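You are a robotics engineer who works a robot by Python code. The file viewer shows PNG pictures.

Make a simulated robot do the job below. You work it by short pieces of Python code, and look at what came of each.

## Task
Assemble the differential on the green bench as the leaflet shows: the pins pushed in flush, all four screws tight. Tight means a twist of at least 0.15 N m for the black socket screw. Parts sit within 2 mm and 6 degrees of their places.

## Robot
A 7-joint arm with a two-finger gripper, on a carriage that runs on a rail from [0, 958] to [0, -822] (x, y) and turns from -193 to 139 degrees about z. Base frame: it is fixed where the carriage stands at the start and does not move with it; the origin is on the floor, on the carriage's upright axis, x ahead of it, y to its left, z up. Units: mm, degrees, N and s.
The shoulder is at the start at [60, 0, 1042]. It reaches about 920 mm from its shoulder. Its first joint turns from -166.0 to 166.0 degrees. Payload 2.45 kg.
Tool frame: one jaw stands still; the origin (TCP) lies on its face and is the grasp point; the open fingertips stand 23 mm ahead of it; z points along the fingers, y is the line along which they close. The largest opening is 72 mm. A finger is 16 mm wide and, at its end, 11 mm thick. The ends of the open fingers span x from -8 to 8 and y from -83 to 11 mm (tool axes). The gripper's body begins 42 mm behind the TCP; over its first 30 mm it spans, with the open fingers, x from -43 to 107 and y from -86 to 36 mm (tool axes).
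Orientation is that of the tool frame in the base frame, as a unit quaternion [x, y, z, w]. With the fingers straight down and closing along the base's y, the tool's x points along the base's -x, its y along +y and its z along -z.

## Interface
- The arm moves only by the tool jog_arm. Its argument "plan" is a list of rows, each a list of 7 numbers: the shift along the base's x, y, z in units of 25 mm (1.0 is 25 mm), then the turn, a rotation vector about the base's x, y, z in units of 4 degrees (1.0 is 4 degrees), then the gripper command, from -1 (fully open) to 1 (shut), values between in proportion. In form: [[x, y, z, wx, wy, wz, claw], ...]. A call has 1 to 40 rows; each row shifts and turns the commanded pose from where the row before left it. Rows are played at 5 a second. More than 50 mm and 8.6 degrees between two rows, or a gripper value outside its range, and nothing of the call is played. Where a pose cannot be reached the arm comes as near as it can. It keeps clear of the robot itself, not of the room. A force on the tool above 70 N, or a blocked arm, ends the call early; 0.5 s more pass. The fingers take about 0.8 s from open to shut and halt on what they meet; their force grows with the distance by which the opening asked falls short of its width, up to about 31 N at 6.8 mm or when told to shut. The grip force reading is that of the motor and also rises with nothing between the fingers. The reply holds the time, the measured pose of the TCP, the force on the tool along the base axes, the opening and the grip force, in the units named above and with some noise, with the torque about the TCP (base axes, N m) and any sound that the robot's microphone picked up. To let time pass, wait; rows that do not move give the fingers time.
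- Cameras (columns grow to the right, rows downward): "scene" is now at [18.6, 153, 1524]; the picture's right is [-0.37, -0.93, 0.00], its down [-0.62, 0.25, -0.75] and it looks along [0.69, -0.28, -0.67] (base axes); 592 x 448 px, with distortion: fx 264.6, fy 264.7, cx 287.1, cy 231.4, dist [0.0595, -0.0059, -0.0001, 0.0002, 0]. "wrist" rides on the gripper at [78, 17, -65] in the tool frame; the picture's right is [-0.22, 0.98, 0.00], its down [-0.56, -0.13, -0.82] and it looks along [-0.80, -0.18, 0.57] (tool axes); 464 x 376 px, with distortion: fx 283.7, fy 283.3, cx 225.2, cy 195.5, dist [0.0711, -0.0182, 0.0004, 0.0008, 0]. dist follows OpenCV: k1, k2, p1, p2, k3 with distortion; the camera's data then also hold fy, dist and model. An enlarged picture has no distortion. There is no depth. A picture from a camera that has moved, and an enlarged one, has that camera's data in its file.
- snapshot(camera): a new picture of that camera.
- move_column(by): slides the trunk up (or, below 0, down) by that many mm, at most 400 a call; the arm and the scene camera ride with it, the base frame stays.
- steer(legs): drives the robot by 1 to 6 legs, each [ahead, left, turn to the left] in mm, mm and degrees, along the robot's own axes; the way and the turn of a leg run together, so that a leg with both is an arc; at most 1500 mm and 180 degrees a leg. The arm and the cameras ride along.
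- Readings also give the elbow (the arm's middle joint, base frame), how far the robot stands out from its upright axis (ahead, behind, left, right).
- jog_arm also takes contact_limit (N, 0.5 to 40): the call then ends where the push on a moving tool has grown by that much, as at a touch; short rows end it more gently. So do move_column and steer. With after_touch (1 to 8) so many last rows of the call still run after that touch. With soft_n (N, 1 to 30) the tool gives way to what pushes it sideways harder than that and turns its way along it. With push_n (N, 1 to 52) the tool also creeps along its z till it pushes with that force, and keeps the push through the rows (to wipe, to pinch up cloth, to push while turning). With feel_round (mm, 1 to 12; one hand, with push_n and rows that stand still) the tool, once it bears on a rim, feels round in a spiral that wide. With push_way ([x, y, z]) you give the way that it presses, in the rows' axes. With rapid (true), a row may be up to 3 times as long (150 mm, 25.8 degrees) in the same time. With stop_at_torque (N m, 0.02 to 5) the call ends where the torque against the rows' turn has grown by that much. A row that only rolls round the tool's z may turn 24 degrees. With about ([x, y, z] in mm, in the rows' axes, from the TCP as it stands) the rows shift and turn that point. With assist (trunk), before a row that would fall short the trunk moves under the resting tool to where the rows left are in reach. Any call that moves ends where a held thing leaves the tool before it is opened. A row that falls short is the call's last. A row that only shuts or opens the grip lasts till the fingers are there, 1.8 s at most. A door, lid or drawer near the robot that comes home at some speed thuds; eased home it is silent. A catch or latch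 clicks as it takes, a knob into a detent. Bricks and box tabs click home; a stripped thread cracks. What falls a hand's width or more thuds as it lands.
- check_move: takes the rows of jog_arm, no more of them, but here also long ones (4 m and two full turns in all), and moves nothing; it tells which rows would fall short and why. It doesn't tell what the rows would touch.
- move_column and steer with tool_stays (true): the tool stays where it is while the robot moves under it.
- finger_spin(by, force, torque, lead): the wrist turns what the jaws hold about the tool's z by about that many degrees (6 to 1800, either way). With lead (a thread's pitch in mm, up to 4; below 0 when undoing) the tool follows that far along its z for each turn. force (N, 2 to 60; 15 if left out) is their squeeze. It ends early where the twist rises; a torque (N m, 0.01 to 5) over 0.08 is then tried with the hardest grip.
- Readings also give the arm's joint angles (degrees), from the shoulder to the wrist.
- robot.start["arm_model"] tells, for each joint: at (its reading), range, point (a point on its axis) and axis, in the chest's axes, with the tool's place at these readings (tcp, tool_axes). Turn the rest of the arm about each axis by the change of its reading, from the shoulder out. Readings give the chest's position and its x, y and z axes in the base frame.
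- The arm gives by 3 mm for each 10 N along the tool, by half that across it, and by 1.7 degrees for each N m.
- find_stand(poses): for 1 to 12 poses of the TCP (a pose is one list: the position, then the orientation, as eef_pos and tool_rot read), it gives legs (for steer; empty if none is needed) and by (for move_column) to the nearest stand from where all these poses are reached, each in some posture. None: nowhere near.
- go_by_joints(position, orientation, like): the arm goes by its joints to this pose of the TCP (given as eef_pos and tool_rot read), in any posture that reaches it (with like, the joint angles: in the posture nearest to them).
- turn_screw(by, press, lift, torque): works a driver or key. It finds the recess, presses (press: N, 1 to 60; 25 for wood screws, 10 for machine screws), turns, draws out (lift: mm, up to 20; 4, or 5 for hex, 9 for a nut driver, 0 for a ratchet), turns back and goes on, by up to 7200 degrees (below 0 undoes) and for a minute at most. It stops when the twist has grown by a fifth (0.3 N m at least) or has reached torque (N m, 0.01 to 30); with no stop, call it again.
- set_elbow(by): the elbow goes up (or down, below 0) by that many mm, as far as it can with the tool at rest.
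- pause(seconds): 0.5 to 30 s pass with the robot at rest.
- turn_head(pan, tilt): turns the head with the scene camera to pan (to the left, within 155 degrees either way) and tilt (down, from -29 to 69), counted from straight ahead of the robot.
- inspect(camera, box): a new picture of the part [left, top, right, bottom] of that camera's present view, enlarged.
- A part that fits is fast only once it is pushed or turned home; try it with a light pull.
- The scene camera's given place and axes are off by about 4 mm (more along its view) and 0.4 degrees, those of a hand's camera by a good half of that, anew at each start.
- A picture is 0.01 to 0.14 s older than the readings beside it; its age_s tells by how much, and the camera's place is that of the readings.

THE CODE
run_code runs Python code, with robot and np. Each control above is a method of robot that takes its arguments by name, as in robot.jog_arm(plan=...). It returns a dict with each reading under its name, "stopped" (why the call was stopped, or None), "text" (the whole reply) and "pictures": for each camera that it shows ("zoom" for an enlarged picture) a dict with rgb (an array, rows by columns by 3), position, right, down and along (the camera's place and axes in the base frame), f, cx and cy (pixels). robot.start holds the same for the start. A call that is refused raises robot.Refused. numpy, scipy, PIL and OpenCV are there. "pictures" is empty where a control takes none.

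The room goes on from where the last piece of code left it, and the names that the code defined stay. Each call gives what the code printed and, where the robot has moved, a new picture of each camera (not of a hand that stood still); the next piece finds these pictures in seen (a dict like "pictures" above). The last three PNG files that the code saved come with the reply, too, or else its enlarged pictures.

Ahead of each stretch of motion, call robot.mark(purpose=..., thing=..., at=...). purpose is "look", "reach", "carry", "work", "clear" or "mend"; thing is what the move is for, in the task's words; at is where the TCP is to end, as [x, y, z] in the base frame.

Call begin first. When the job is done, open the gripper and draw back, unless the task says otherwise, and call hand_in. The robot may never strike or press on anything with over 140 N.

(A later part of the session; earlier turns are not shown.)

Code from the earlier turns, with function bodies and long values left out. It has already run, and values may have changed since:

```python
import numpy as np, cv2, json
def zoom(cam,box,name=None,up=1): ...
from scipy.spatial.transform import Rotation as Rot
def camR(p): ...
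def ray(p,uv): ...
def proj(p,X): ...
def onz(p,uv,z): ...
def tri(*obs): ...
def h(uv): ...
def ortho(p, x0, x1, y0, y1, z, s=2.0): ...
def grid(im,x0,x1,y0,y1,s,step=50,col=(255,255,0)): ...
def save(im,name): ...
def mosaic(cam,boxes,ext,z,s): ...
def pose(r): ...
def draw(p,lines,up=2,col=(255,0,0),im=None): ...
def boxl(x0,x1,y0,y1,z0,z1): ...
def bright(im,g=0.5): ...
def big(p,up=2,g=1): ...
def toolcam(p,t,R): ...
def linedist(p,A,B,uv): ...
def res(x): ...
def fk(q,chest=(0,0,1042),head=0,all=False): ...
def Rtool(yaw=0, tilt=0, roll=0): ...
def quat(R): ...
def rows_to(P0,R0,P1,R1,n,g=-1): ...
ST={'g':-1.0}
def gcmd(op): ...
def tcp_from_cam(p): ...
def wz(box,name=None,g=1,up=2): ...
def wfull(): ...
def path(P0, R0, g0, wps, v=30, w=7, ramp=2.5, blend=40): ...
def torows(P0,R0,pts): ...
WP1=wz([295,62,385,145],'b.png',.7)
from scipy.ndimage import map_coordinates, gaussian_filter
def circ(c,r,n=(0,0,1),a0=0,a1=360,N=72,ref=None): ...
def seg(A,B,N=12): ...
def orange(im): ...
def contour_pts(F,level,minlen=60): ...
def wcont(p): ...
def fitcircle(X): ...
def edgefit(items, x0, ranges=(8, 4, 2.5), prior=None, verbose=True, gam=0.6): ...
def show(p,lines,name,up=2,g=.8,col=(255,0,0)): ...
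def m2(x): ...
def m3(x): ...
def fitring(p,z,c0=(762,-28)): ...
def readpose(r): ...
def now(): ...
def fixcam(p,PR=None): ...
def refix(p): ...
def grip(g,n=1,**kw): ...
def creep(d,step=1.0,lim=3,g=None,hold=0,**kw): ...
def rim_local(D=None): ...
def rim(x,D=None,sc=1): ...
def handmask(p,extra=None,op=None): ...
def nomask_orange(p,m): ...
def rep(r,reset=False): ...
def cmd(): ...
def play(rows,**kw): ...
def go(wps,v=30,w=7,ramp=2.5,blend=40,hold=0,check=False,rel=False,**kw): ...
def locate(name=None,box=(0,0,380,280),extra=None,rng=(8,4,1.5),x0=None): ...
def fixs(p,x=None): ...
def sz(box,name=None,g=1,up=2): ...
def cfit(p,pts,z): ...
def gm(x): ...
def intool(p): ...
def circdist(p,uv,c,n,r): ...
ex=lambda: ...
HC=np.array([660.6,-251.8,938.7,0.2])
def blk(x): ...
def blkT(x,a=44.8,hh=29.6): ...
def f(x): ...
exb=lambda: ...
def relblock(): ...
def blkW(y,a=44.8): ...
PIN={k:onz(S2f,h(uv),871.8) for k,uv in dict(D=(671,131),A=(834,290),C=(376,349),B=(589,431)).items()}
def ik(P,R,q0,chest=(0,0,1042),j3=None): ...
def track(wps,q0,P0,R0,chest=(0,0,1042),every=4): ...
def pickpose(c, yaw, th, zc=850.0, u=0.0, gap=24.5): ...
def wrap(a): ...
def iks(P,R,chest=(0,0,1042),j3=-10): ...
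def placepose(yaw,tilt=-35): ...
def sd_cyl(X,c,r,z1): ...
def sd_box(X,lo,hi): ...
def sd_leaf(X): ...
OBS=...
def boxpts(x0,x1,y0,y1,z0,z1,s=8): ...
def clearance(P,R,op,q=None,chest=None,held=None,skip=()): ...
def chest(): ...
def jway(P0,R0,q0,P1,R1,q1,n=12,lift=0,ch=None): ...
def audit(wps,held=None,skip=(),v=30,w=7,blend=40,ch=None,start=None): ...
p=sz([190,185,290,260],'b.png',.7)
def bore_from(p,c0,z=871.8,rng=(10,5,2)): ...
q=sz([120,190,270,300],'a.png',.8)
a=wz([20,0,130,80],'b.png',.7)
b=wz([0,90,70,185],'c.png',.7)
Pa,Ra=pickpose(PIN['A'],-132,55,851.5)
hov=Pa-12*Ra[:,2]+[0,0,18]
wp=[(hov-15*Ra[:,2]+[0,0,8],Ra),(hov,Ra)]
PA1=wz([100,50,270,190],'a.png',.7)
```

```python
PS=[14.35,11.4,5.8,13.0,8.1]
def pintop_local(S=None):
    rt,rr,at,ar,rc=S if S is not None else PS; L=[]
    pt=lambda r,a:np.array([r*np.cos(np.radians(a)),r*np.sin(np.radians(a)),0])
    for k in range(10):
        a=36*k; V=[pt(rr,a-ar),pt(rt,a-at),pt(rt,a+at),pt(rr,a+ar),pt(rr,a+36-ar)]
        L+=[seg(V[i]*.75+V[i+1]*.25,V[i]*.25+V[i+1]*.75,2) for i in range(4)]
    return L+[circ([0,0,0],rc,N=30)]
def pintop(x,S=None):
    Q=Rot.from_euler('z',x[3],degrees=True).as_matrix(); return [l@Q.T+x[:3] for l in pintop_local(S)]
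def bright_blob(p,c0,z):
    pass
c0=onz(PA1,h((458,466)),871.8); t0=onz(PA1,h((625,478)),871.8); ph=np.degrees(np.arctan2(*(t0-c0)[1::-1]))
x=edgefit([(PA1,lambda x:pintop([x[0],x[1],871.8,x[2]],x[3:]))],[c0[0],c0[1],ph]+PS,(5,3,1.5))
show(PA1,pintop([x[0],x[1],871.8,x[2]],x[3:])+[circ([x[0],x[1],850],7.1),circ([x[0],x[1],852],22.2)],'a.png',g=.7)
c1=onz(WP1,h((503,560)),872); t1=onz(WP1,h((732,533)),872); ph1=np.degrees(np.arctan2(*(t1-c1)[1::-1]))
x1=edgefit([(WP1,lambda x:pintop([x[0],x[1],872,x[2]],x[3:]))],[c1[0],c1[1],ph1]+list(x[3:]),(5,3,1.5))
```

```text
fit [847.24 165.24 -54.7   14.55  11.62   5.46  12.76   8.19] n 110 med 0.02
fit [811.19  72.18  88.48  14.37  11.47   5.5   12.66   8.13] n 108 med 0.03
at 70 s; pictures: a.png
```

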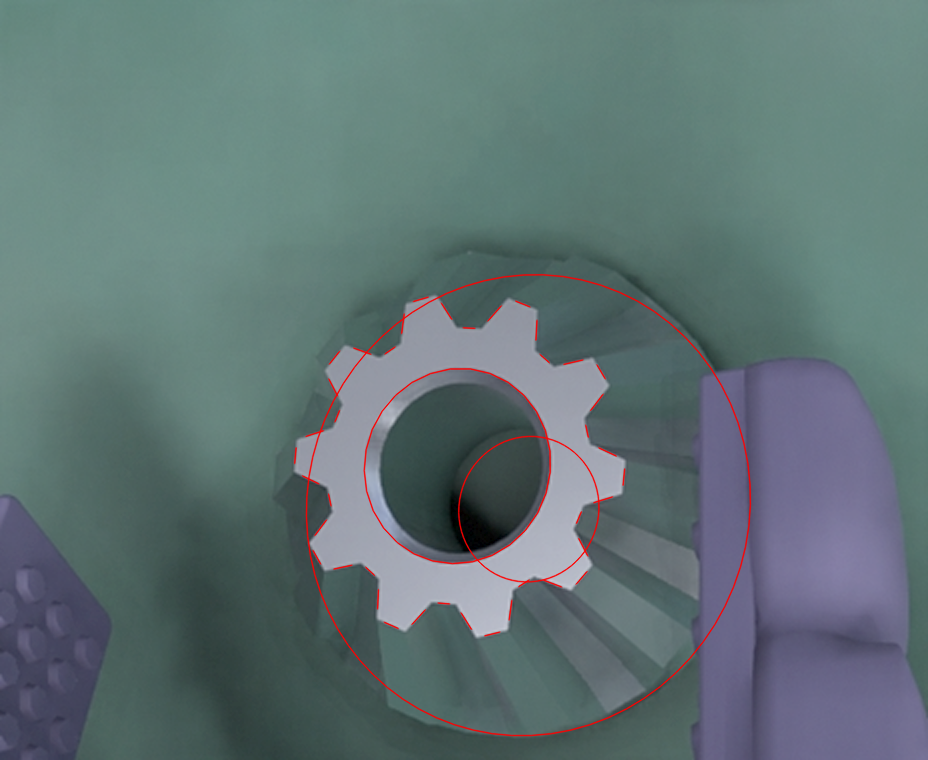

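```python
PS=[14.45,11.55,5.5,12.7,8.16]
def fitpin(p,c0,ph=None,z=871.5,free_z=True):
    best=None
    g=gaussian_filter(p['rgb'].astype(float).mean(2),1.0)
    # coarse search on centre and phase by contrast between teeth and gaps
    a=np.radians(np.arange(10)*36.)
    for dx in np.arange(-4,4.1,.5):
        for dy in np.arange(-4,4.1,.5):
            phs=np.radians(np.arange(0,36,3.)); A=phs[:,None]+a[None]
            def samp(r,A):
                X=np.stack([c0[0]+dx+r*np.cos(A),c0[1]+dy+r*np.sin(A),np.full(A.shape,z)],-1); uv=proj(p,X.reshape(-1,3)); return map_coordinates(g,uv.T[::-1],order=1).reshape(A.shape)
            top=np.c_[samp(13.4,A),samp(10,A),samp(10,A+np.radians(18))]; m=np.median(top,axis=1,keepdims=True)
            s=np.minimum(abs(np.c_[samp(13,A+np.radians(18)),samp(6,A)]-m),25).mean(1)-2*np.minimum(abs(top-m),25).mean(1); i=s.argmax()
            if best is None or s[i]>best[0]: best=(s[i],c0[0]+dx,c0[1]+dy,np.degrees(phs[i]))
    return edgefit([(p,pintop)],[best[1],best[2],z,best[3]],(5,3,1.5))
PIN['A']=np.array([847.2,165.2,871.8])
Pa,Ra=pickpose(PIN['A'],-132,55,851.5,0,24.5)
r=go([(Pa+[0,0,8],Ra),(Pa,Ra)],v=6,ramp=1.5,blend=4,hold=1,contact_limit=5)
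p=wz([80,60,270,215]); x=fitpin(p,PIN['A']); show(p,pintop(x),'a.png',g=.7)
def seat(x,hgt=21.3):
    P,R=now(); c1=P+R@[-8,0,23]; back=-R[:,2].copy(); back[2]=0; back/=np.linalg.norm(back); d=c1-x[:3]
    print('corner height',round(d[2]+hgt,2),'short by',round(d@back,2),'jaw from centre',round(d@R[:,1],2))
seat(x)
```

```text
t 71.8 P [856.05 137.42 872.68] meas-cmd [ 0.22 -1.    1.8 ] [ 0.14  0.04 -0.18] F [-0.1, -1.1, -1.1] T [0.0, 0.03, 0.03] op 52.4 gf 0.0 q [-4.9, 74.4, -7.4, 47.6, 67.5, 47.7, 67.7] stop None []
fit [847.39 165.57 872.2   17.2 ] n 110 med 0.02
corner height 2.06 short by 0.81 jaw from centre 25.32
at 72 s; pictures: scene, wrist, a.png
```

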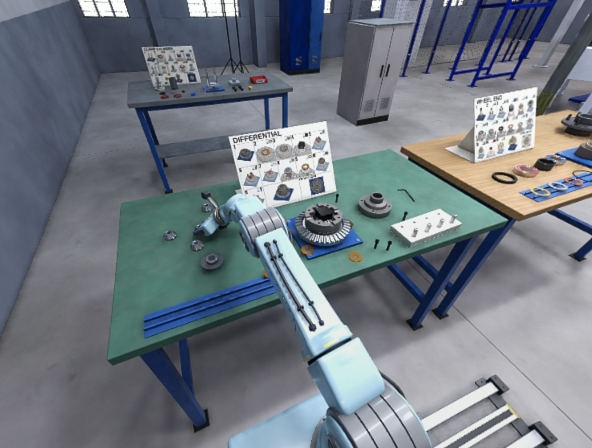

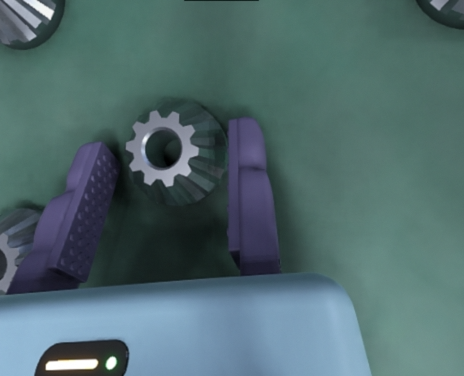

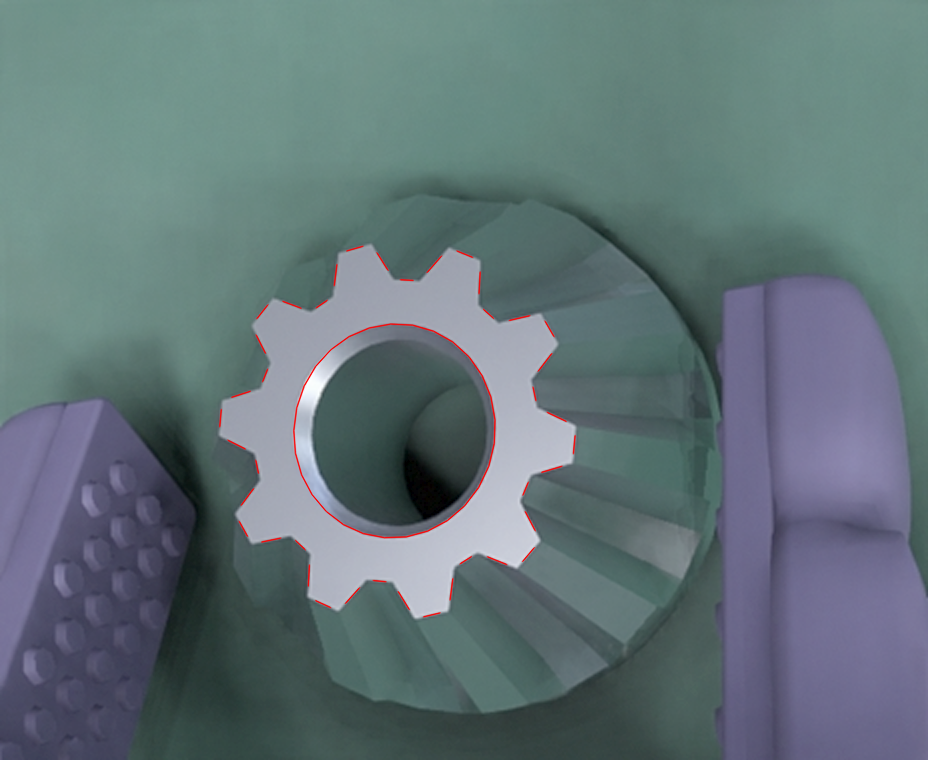

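```python
P,R=now(); fw=R[:,2].copy(); fw[2]=0; fw/=np.linalg.norm(fw)
d=1.0*fw-1.5*R[:,1]+[0,0,-1.4]
rows=[list(d/25/4)+[0,0,0,gcmd(o)] for o in (52,51,50,48.5)]+[[0,0,0,0,0,0,gcmd(o)] for o in (46,44,42,40,40)]
r=play(rows)
p=wz([80,60,270,215]); x=fitpin(p,PIN['A']); seat(x)
robot.mark(purpose='carry',thing='first pinion',at=placepose(-90)[0].round().tolist())
P,R=cmd(); r=go([(P+[0,0,30],)],v=14,ramp=1.5)
PH=wz([80,60,270,215]); x2=fitpin(PH,x[:3]+[0,0,30],z=x[2]+30); seat(x2)
def pin6(y):
    Q=Rot.from_rotvec(np.radians([y[4],y[5],0])).as_matrix()@Rot.from_euler('z',y[3],degrees=True).as_matrix(); return [l@Q.T+y[:3] for l in pintop_local()]
y=edgefit([(PH,pin6)],np.r_[x2,0,0],(4,2,1.5)); show(PH,pin6(y),'a.png',g=.7)
```

```text
t 74.6 P [855.9  139.79 870.21] meas-cmd [ 0.55 -0.03  0.12] [ 0.14  0.07 -0.13] F [-0.4, 1.0, -0.3] T [0.05, -0.02, -0.03] op 43.8 gf 17.6 q [-5.0, 74.4, -7.2, 47.9, 67.7, 47.5, 67.4] stop None ['mean force: [-0.34, 0.25, -0.04]']
fit [849.92 165.26 871.44  12.67] n 66 med 0.12
corner height 0.34 short by 0.63 jaw from centre 21.53
t 75.7 P [856.17 140.3  899.82] meas-cmd [ 0.78  0.61 -0.4 ] [ 0.04  0.05 -0.09] F [-0.3, 0.2, -1.6] T [-0.01, 0.01, -0.02] op 43.8 gf 17.8 q [-5.6, 71.9, -8.5, 48.3, 65.8, 48.7, 70.3] stop None []
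fit [850.18 165.77 900.94  18.35] n 110 med 0.13
corner height 0.43 short by 0.64 jaw from centre 21.53
fit [850.18 165.77 900.94  18.3   -0.2   -0.02] n 110 med 0.01
at 76 s; pictures: scene, wrist, a.png
```

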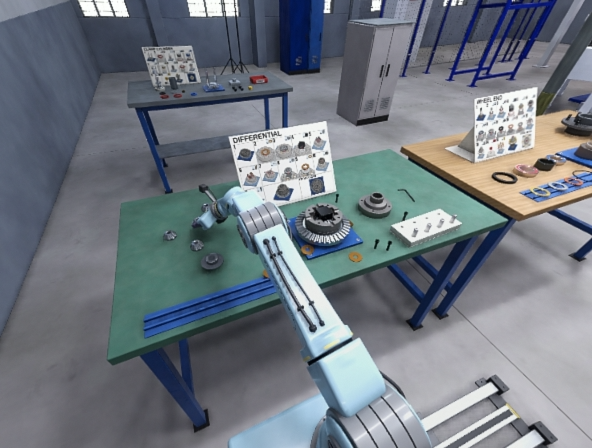

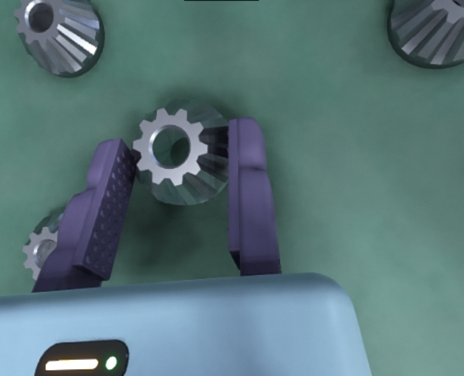

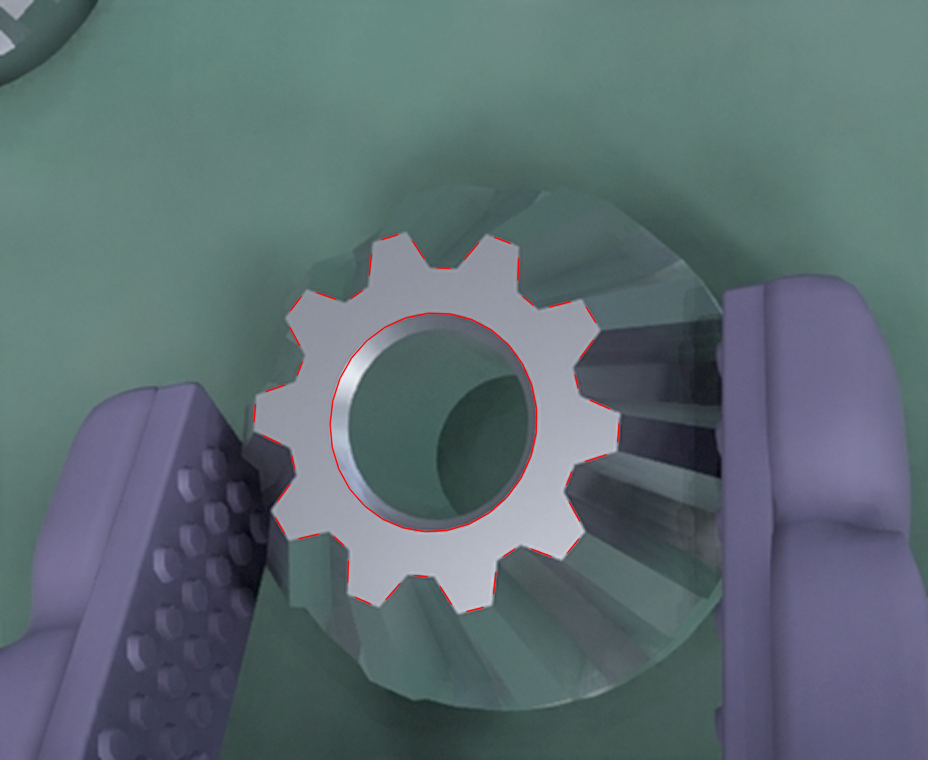

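```python
PHGT=21.3
def inhand(y,p):
    Q=Rot.from_rotvec(np.radians([y[4],y[5],0])).as_matrix()@Rot.from_euler('z',y[3],degrees=True).as_matrix()
    return p['R'].T@(y[:3]-p['P']),p['R'].T@Q
cT,QT=inhand(y,PH); print(cT,QT[:,2])
def dirn(yaw,H=None): 
    a=np.radians(yaw+(HC if H is None else H)[3]); return np.array([np.cos(a),np.sin(a),0])
def pinpts(cT,QT): return np.vstack([circ(cT-QT[:,2]*a,r,QT[:,2],N=25) for a,r in((0,14.5),(PHGT-8.5,22.2),(PHGT,22.2))])
def placing(yaw,cT,aT,r,hgt,inward=True):
    # tool pose that puts the point cT at radius r, height hgt over the rim, with the axis aT pointing inward (or outward)
    d=dirn(yaw); th=np.degrees(np.arctan2(aT[0],-aT[2]))
    R=Rtool(yaw+HC[3]+(0 if inward else 180),-(90-th)); a=R@aT; t=(-d if inward else d)
    R=Rot.from_rotvec(np.cross(a,t)).as_matrix()@R
    return HC[:3]+r*d+[0,0,hgt]-R@cT,R
HC=np.array([660.7,-252.2,938.5,0.15])
Pp,Rp=placing(-90,cT,QT[:,2],24.0,36); print(Pp,Rp@QT[:,2],clearance(*placing(-90,cT,QT[:,2],24.0,10),43.8))
P,R=cmd(); up=P+[-10,-20,45]
wp=[(up,R)]+jway(up,R,ST['r']['joint angles'],Pp+[0,0,35],Rp,[10,54,-10,68,-49,62,77],lift=45)+[(Pp,Rp)]
audit(wp,held=pinpts(cT,QT),blend=25)
```

```text
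[  9.42 -21.53  11.57] [ 0.82 -0.   -0.57]
[ 682.29 -277.36  989.37] [-0.  1.  0.] {'finger': ('block', 0.6), 'body': ('case', 21.4), 'wrist': ('block', 69.6)}
21 rows; maxstep [1. 3. 0. 2. 9. 2. 2.] ikerr 0.0 minJ6 49.0 end [ 11.  52.  -9.  67. -50.  65.  74.] 
 {'finger': ('pinA', 13.5, 0), 'body': ('pinB', 39.9, 0), 'wrist': ('bench', 79.8, 0), 'arm': ('bench', 97.3, 0), 'held': ('block', 6.7, 20)}
every row is in reach
at 76 s; pictures: scene, wrist
```

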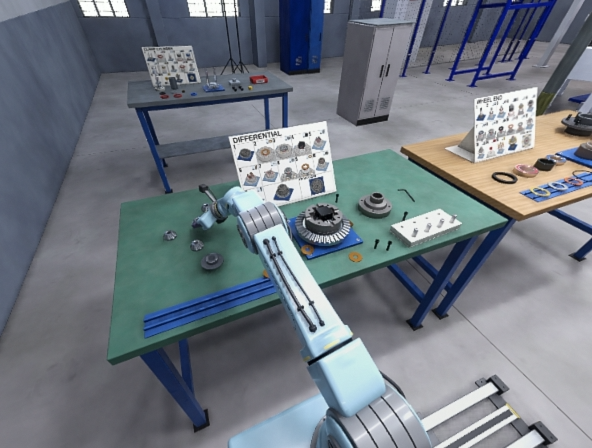

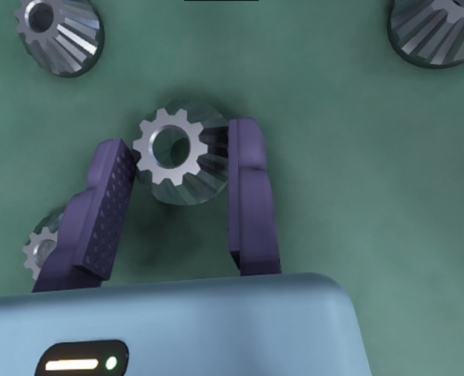

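```python
r=go(wp,blend=25,hold=1)
def worldblock(H=None): 
    H=HC if H is None else H; return boxpts(-23.5,23.5,-23.5,23.5,-15,16,50)+H[:3]
def heldW(X): P,R=now(); return X@R.T+P
p=wz([0,0,464,300]); p['mask']=handmask(p,[worldblock(),heldW(pinpts(cT,QT))])
show(p,rim(HC)+[heldW(l@QT.T+cT) for l in pintop_local()],'a.png',g=.7)
```

```text
t 80.4 P [ 683.25 -277.82  989.89] meas-cmd [ 1.2  -0.57  0.65] [ 0.19  0.13 -0.08] F [0.1, -0.7, -1.1] T [0.06, 0.01, -0.01] op 43.8 gf 17.6 q [-6.1, 60.5, -48.6, 66.3, -6.2, 60.7, 50.0] stop None []
at 80 s; pictures: scene, wrist, a.png
```

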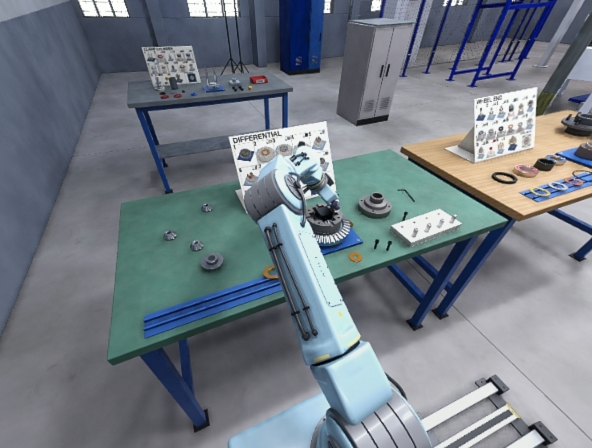

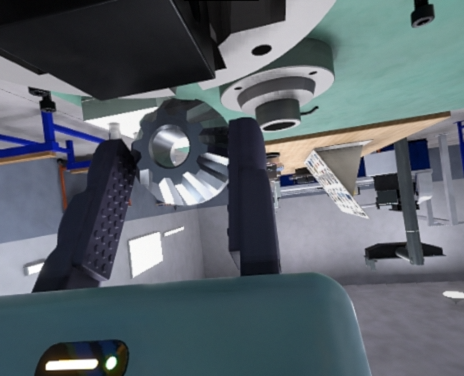

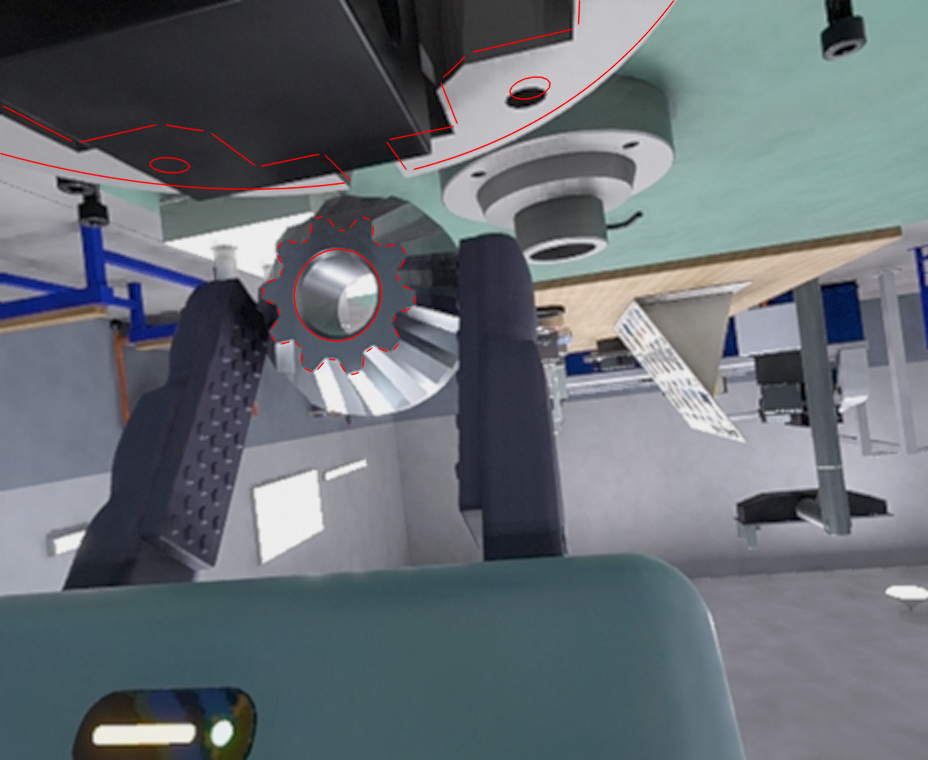

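```python
def locate2(extra,box=(0,0,464,200),name='a.png',x0=None,rng=(8,4,2),lines=None,yawsd=.15):
    p=wz(box); p['mask']=handmask(p,extra); x0=HC if x0 is None else x0
    x=edgefit([(p,rim)],x0,rng,prior=lambda x:np.r_[(x[3]-HC[3])/yawsd*3,(x[:3]-HC[:3])*.3])
    if name:
        im=draw(p,rim(x)+(lines(x) if lines else []),2,(255,0,0),big(p,2,.7)); save(im,name)
    return x,p
ex=[worldblock(),heldW(pinpts(cT,QT))]
x,p=locate2(ex,(140,0,350,110),rng=(12,6,2))
def relpin(yaw,x,cT,aT):
    P,R=now(); c=P+R@cT-x[:3]; d=dirn(yaw); t=np.array([-d[1],d[0],0]); a=R@aT
    print('r',round(c@d,2),'lat',round(c@t,2),'h',round(c[2],2),'axis pitch/yaw',np.degrees([a[2],a@t]).round(2)); return c@d,c@t,c[2]
relpin(-90,x,cT,QT[:,2])
s=sz([305,185,355,230]); s['mask']=np.ones(s['rgb'].shape[:2],np.uint8)
show(s,rim(HC)+[heldW(circ(cT-QT[:,2]*a,r,QT[:,2])) for a,r in((0,14.5),(PHGT,22))],'b.png',g=.7)
```

```text
fit [ 659.85 -253.44  939.75    0.17] n 92 med 0.02
r 23.15 lat 1.77 h 35.32 axis pitch/yaw [0.19 0.08]
at 80 s; pictures: a.png, b.png
```

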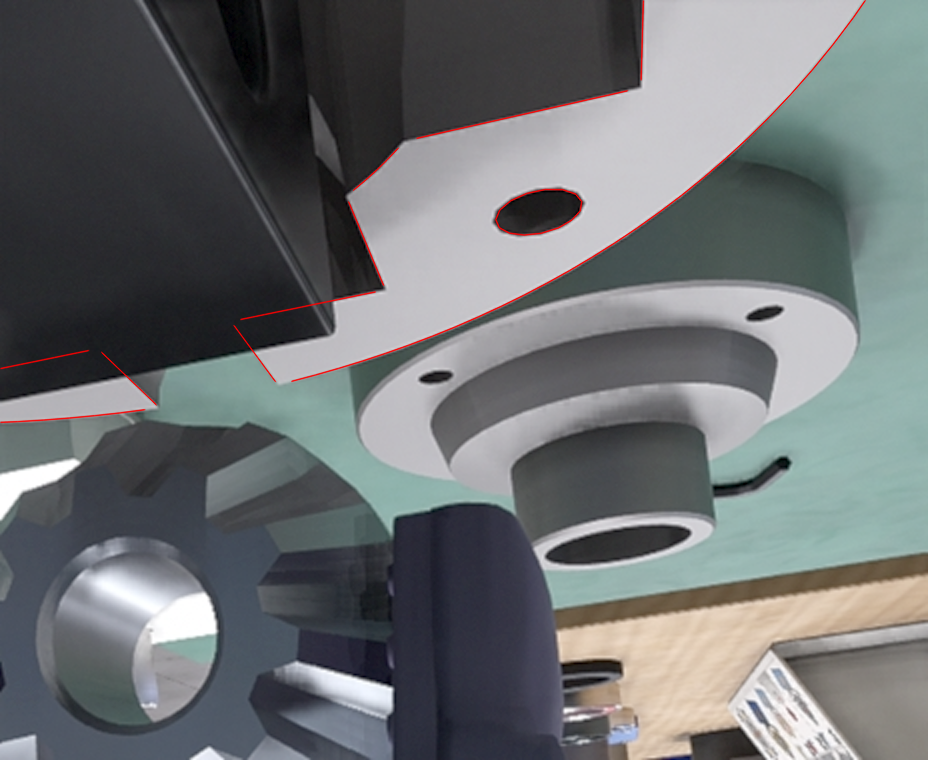

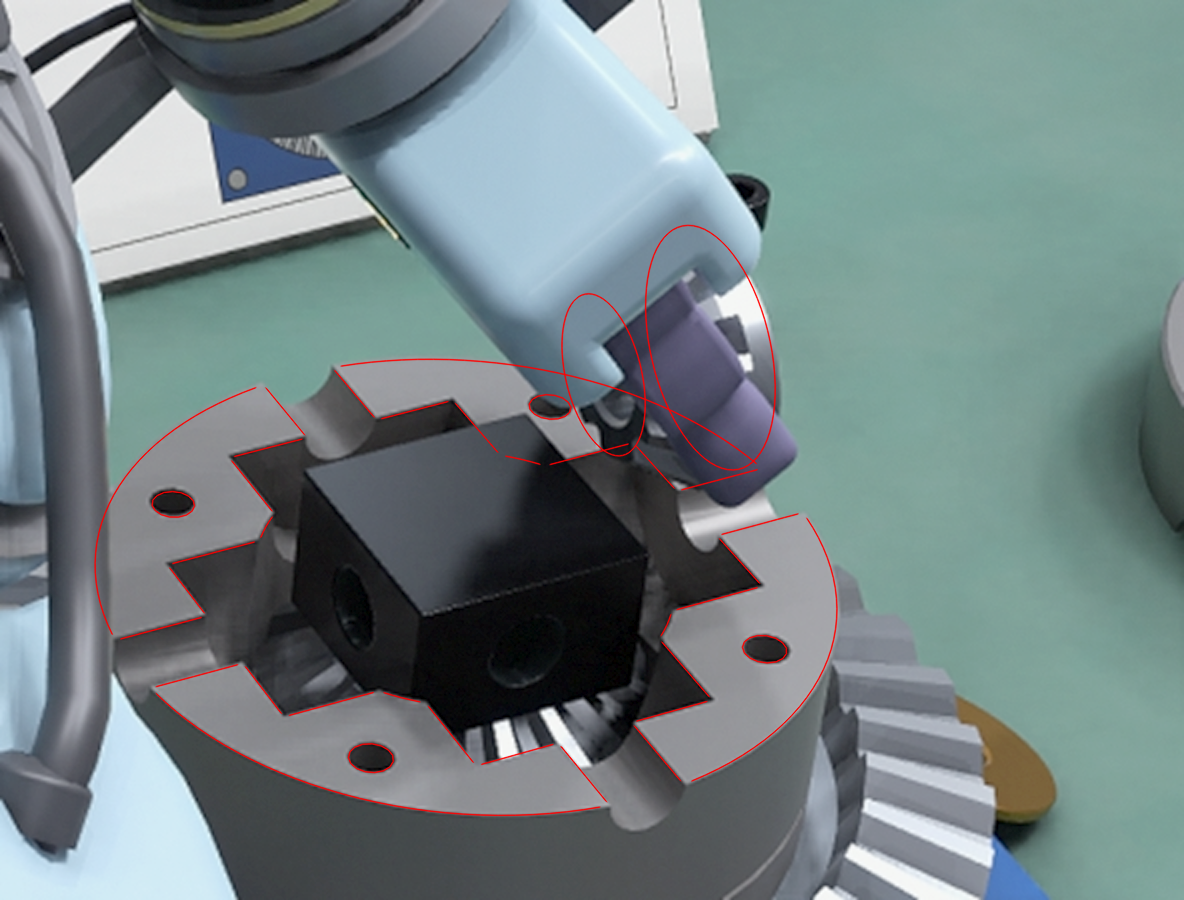

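```python
d=dirn(-90); t=np.array([-d[1],d[0],0])
dd=-1.5*t-0.2*d+[0,0,-9]
rows=[list(dd/25/4)+[0,0,0,ST['g']]]*4+[[0,0,-1.5/25,0,0,0,ST['g']]]*9
r=play(rows,contact_limit=3)
ex=[worldblock(),heldW(pinpts(cT,QT))]
x,p=locate2(ex,(140,0,400,180),rng=(12,6,2),x0=x); relpin(-90,x,cT,QT[:,2])
s=sz([305,185,355,230]); show(s,rim(HC)+[heldW(circ(cT-QT[:,2]*a,r,QT[:,2])) for a,r in((0,14.5),(PHGT,22))],'b.png',g=.7)
```

```text
t 83.4 P [ 680.51 -278.08  967.55] meas-cmd [-0.57 -1.04  0.72] [ 0.11  0.08 -0.07] F [-0.4, -0.6, -1.2] T [0.03, -0.06, 0.02] op 43.8 gf 17.6 q [-6.2, 61.8, -48.0, 68.0, -4.9, 57.5, 51.6] stop None []
fit [ 659.28 -252.9   939.57    0.16] n 98 med 0.05
r 23.95 lat -0.38 h 13.14 axis pitch/yaw [0.14 0.08]
at 83 s; pictures: scene, wrist, a.png, b.png
```

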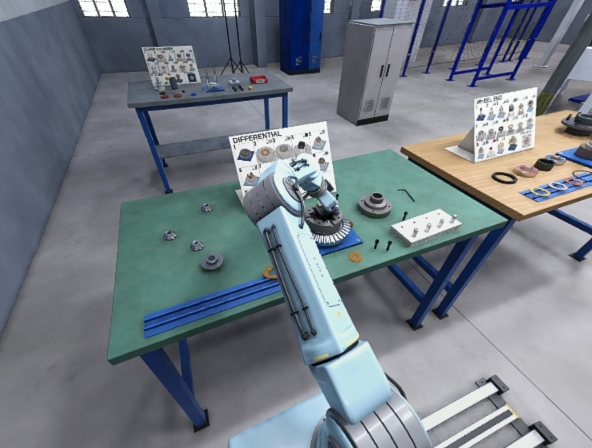

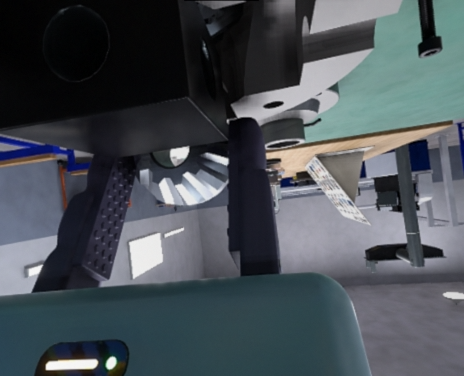

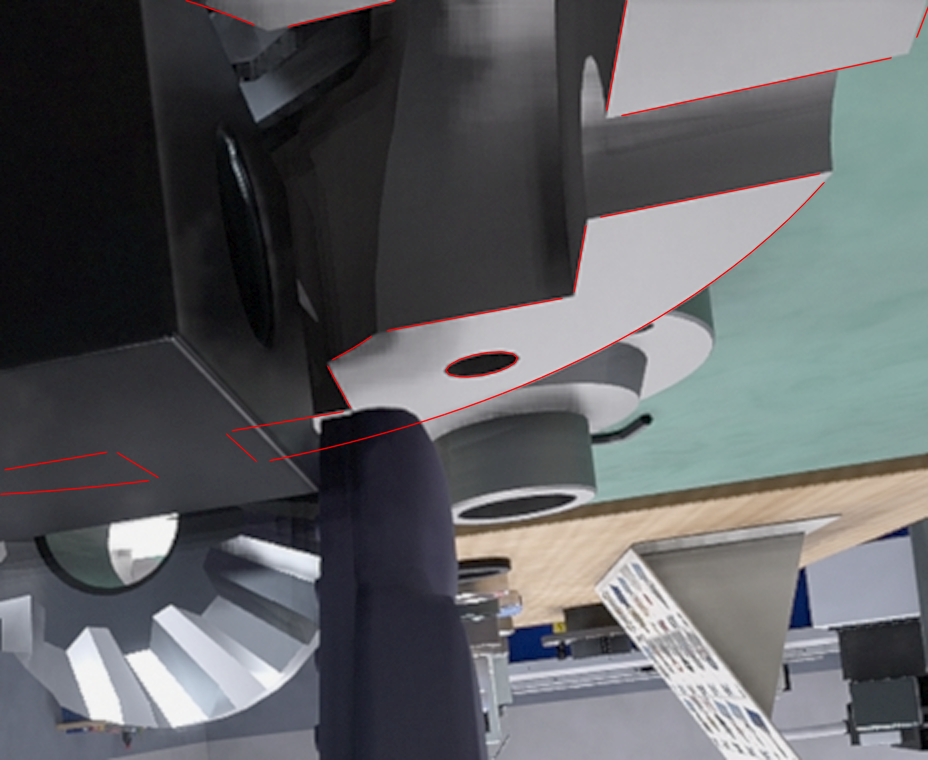

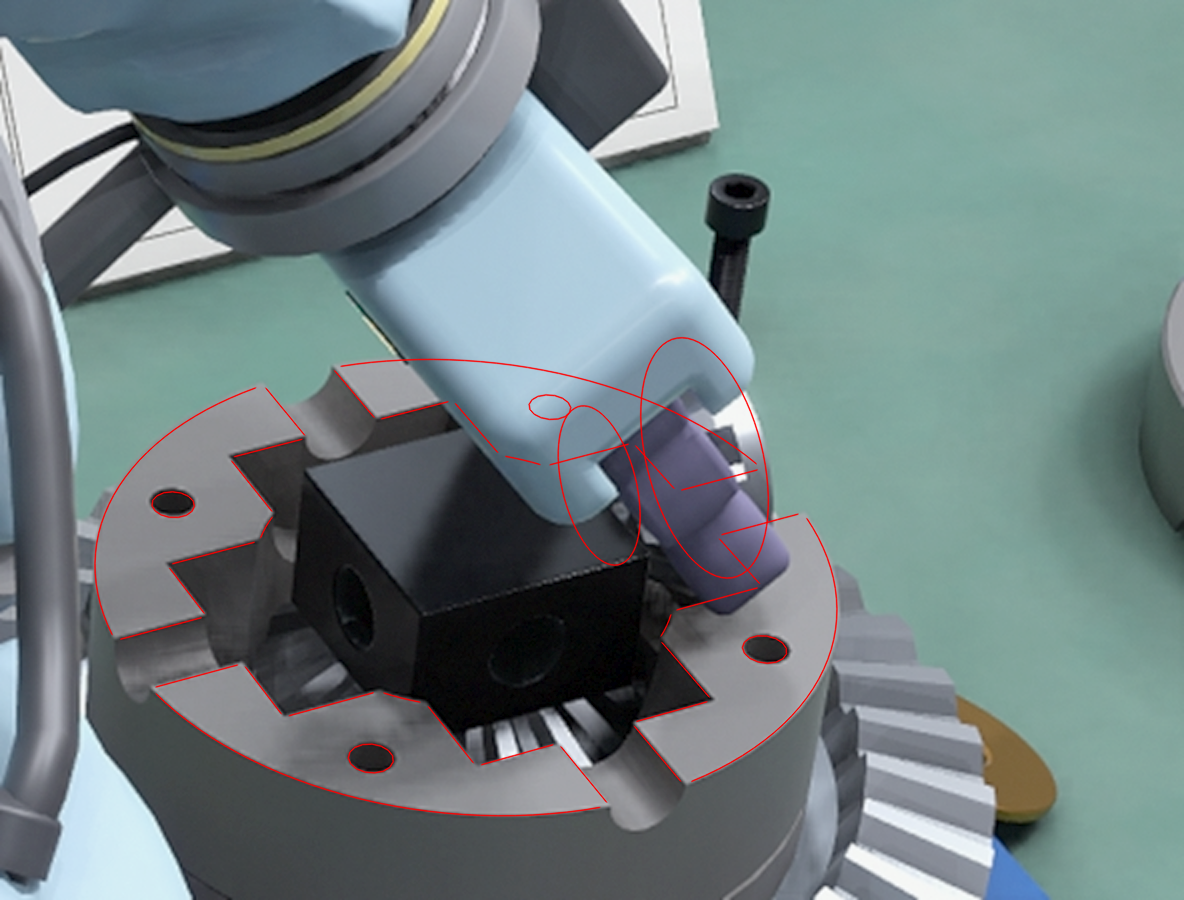

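```python
r=creep(0.3*t-0.3*d+[0,0,-2.0],0.7,3)
robot.mark(purpose='clear',thing='first pinion',at=(cmd()[0]+[0,0,45]).round().tolist())
r=grip(gcmd(52))
P,R=cmd()
r=go([(P+2*R[:,1]+[0,0,6],),(P+3*R[:,1]+[0,5,50],)],v=18,ramp=1.5,blend=5)
p=wz([0,0,464,300],'a.png',.6); s=sz([305,190,355,230],'b.png',.6)
```

```text
t 84.5 P [ 681.95 -277.96  966.13] meas-cmd [ 0.96 -1.07  1.32] [ 0.09  0.12 -0.1 ] F [-0.6, -0.7, -1.4] T [0.04, 0.01, 0.01] op 43.8 gf 17.9 q [-6.0, 62.0, -47.9, 67.7, -4.8, 57.6, 51.6] stop None []
t 85.0 P [ 682.21 -277.88  966.27] meas-cmd [ 1.1  -0.77  1.25] [ 0.16  0.07 -0.07] F [0.9, 0.5, -0.7] T [0.01, -0.05, 0.0] op 51.6 gf 0.1 q [-6.0, 62.0, -47.9, 67.6, -4.8, 57.6, 51.6] stop None ['mean force: [0.44, 0.19, -0.77]']
t 86.3 P [ 683.43 -272.41 1016.49] meas-cmd [-1.33 -0.03  1.29] [ 0.18  0.09 -0.09] F [0.2, 0.2, -0.2] T [0.02, 0.01, 0.02] op 51.6 gf 0.2 q [-6.5, 58.7, -49.1, 64.9, -7.9, 64.2, 48.5] stop None []
at 86 s; pictures: scene, wrist, a.png, b.png
```

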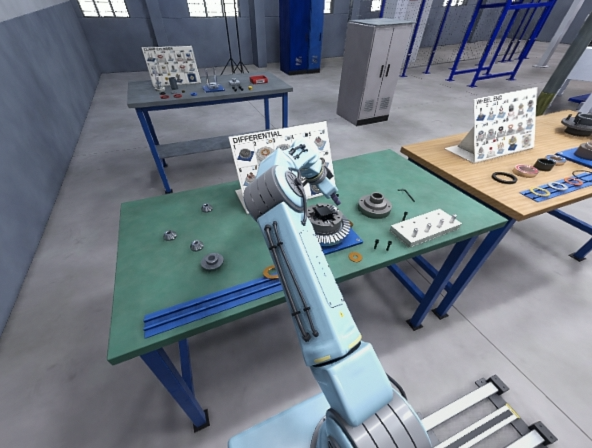

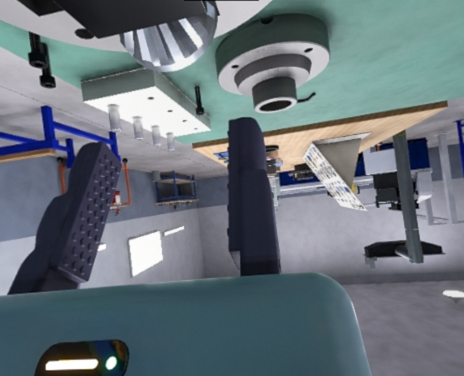

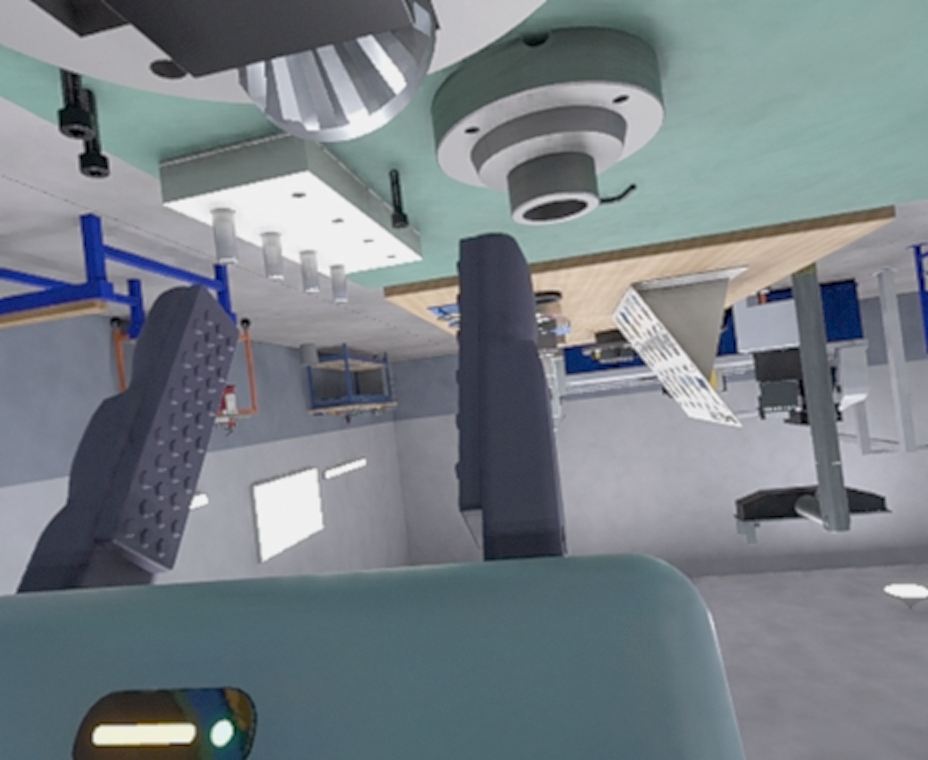

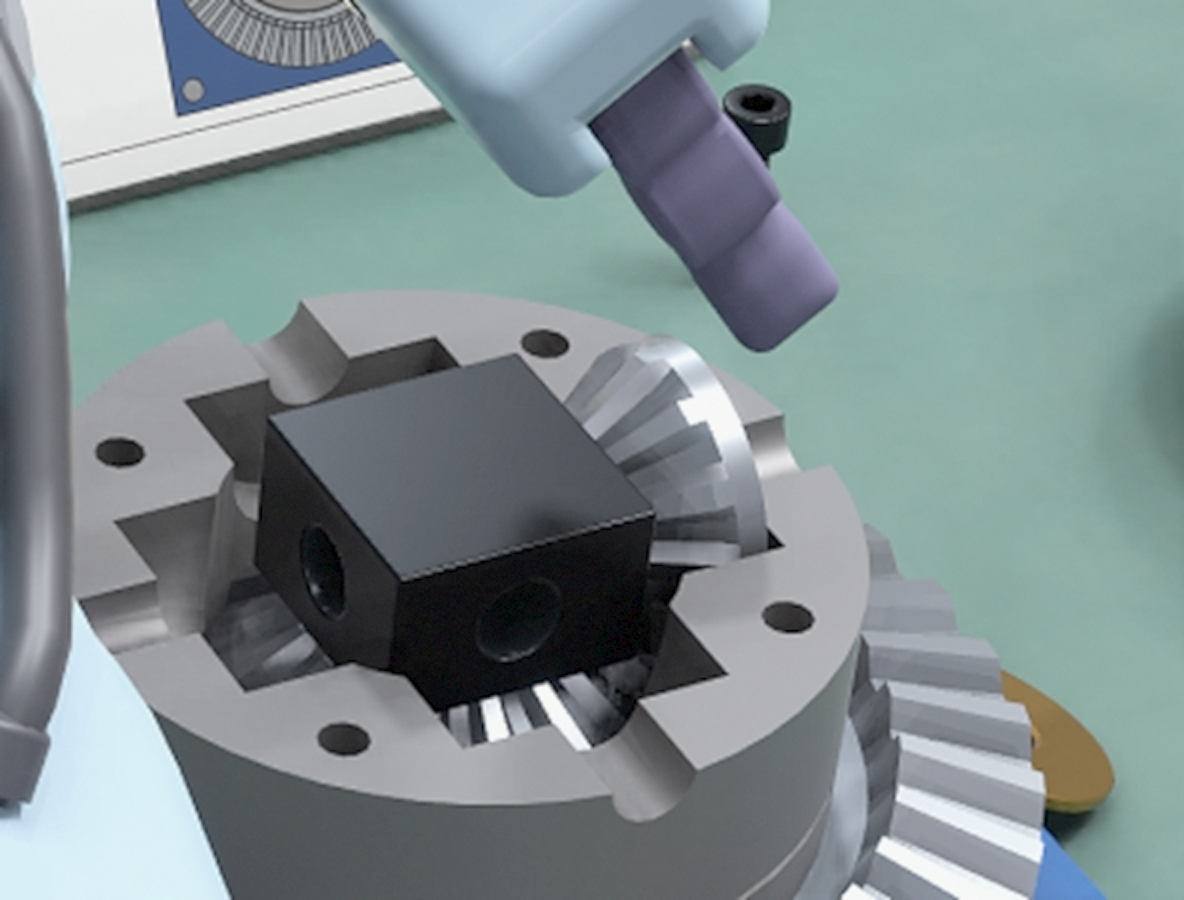

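```python
def pinideal(yaw,H=None,rb=44.2,hh=0):
    H=HC if H is None else H; d=dirn(yaw); return [circ(H[:3]+d*rb+[0,0,hh],22,d,a0=-95,a1=95),circ(H[:3]+d*(rb-8.5)+[0,0,hh],22,d,a0=-95,a1=95)]
show(s,rim(HC)+pinideal(-90)+blkW([HC[0],HC[1],HC[2]+14.6,HC[3]]),'a.png',g=.6)
p=wz([90,0,250,100]); show(p,pinideal(-90,H=np.r_[659.5,-253,939.6,0.15])+blkW([659.5,-253,939.6+14.6,HC[3]]),'b.png',g=.6)
q=sz([120,190,270,300],'c.png',.8)
```

```text
at 86 s; pictures: a.png, b.png, c.png
```

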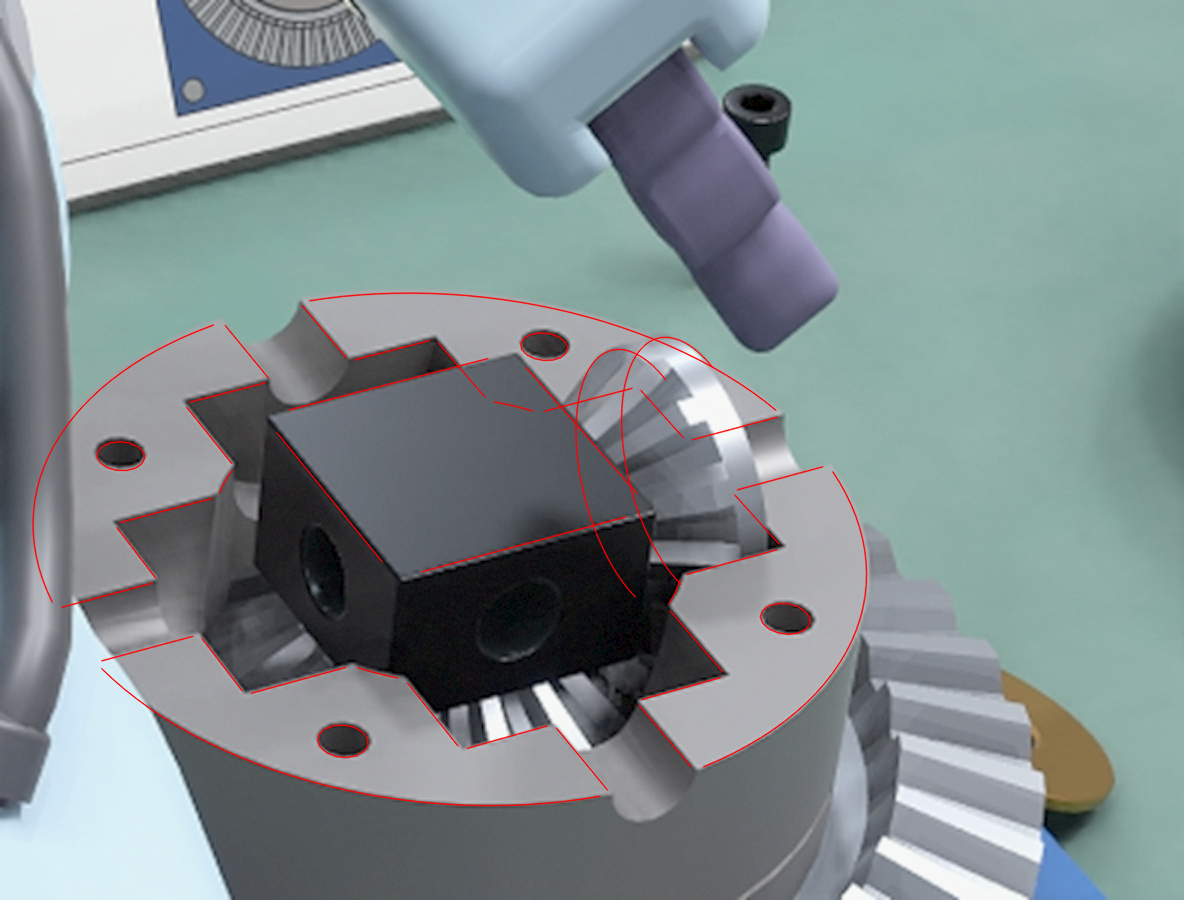

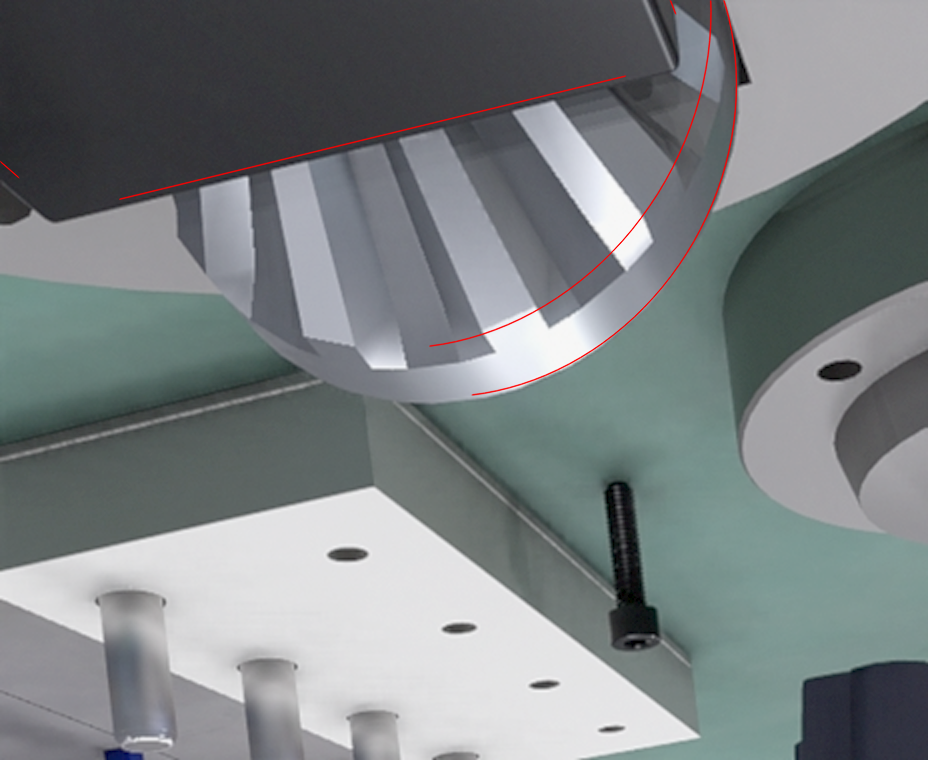

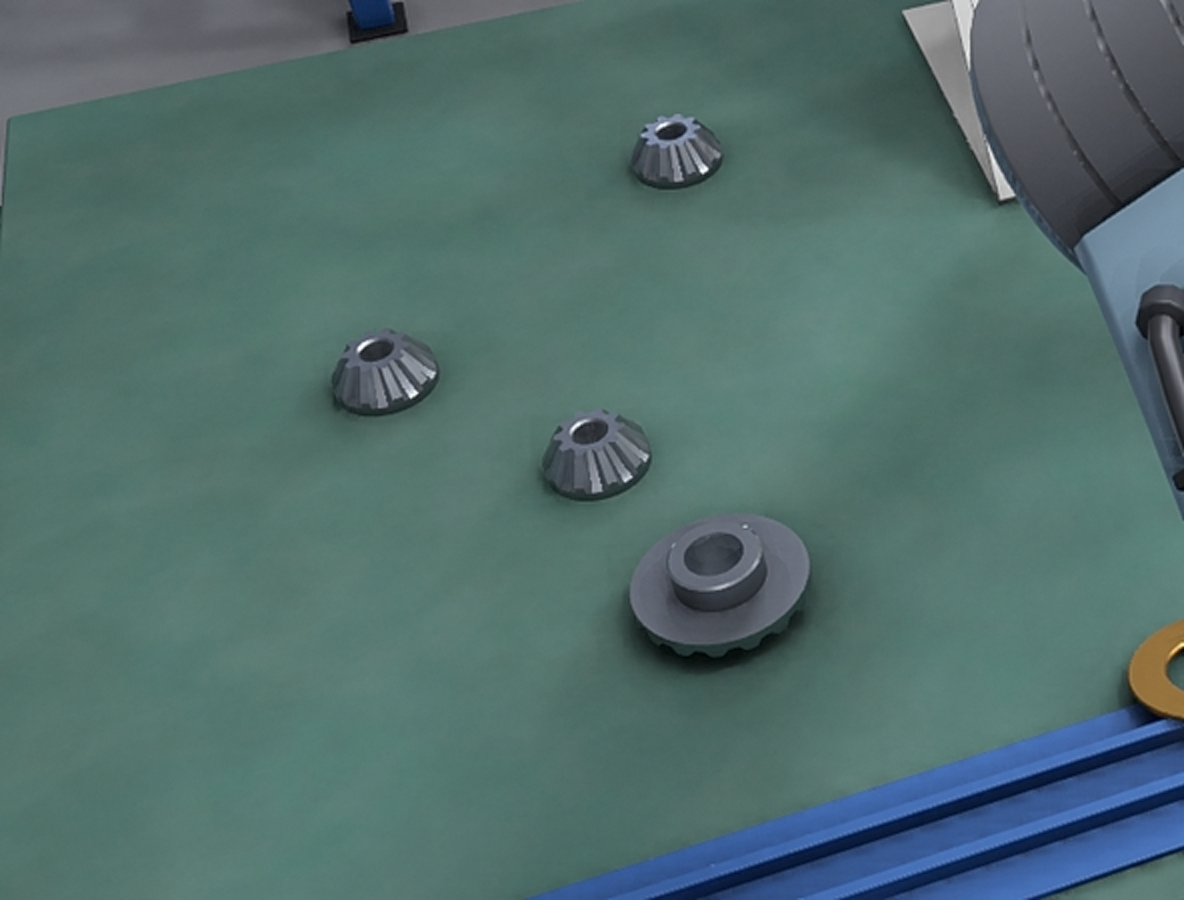

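```python
del OBS['pinA']
def addpinion(yaw):
    d=dirn(yaw); t=np.array([-d[1],d[0],0])
    def f(X):
        Y=X-HC[:3]; a=Y@d; rad=np.hypot(Y@t,Y[:,2]); rr=np.interp(a,[22.5,36,47.5],[14.5,22.3,22.3])
        u=rad-rr; v=np.maximum(22.5-a,a-47.5); return np.where((u>0)|(v>0),np.hypot(np.maximum(u,0),np.maximum(v,0)),np.maximum(u,v))
    OBS['set%d'%yaw]=f
addpinion(-90)
PIN['B']=np.array([761.5,192.5,871.8])
Pa,Ra=pickpose(PIN['B'],127,55,851.5); hov=Pa-12*Ra[:,2]+[0,0,18]
print(clearance(Pa,Ra,52,skip=('pinB','bench')),iks(Pa,Ra,j3=-49))
P,R=cmd(); up=P+[0,15,10]
wp=[(up,R)]+jway(up,R,ST['r']['joint angles'],hov-15*Ra[:,2]+[0,0,25],Ra,iks(Pa,Ra,j3=-49),lift=40)+[(hov,Ra,gcmd(52))]
audit(wp,w=8,blend=25)
```

```text
{'finger': ('gear2', 32.2), 'body': ('gear2', 18.5), 'wrist': ('gear2', 63.6)} [-49.  77. -49.  63. -25.  52. -98.]
31 rows; maxstep [2. 2. 0. 1. 1. 1. 6.] ikerr 0.0 minJ6 53.0 end [-50.  74. -49.  64. -26.  53. -99.] 
 {'finger': ('pinB', 5.4, 30), 'body': ('bench', 35.0, 30), 'wrist': ('bench', 70.7, 30), 'arm': ('bench', 88.2, 30)}
every row is in reach
at 86 s; pictures: scene, wrist
```

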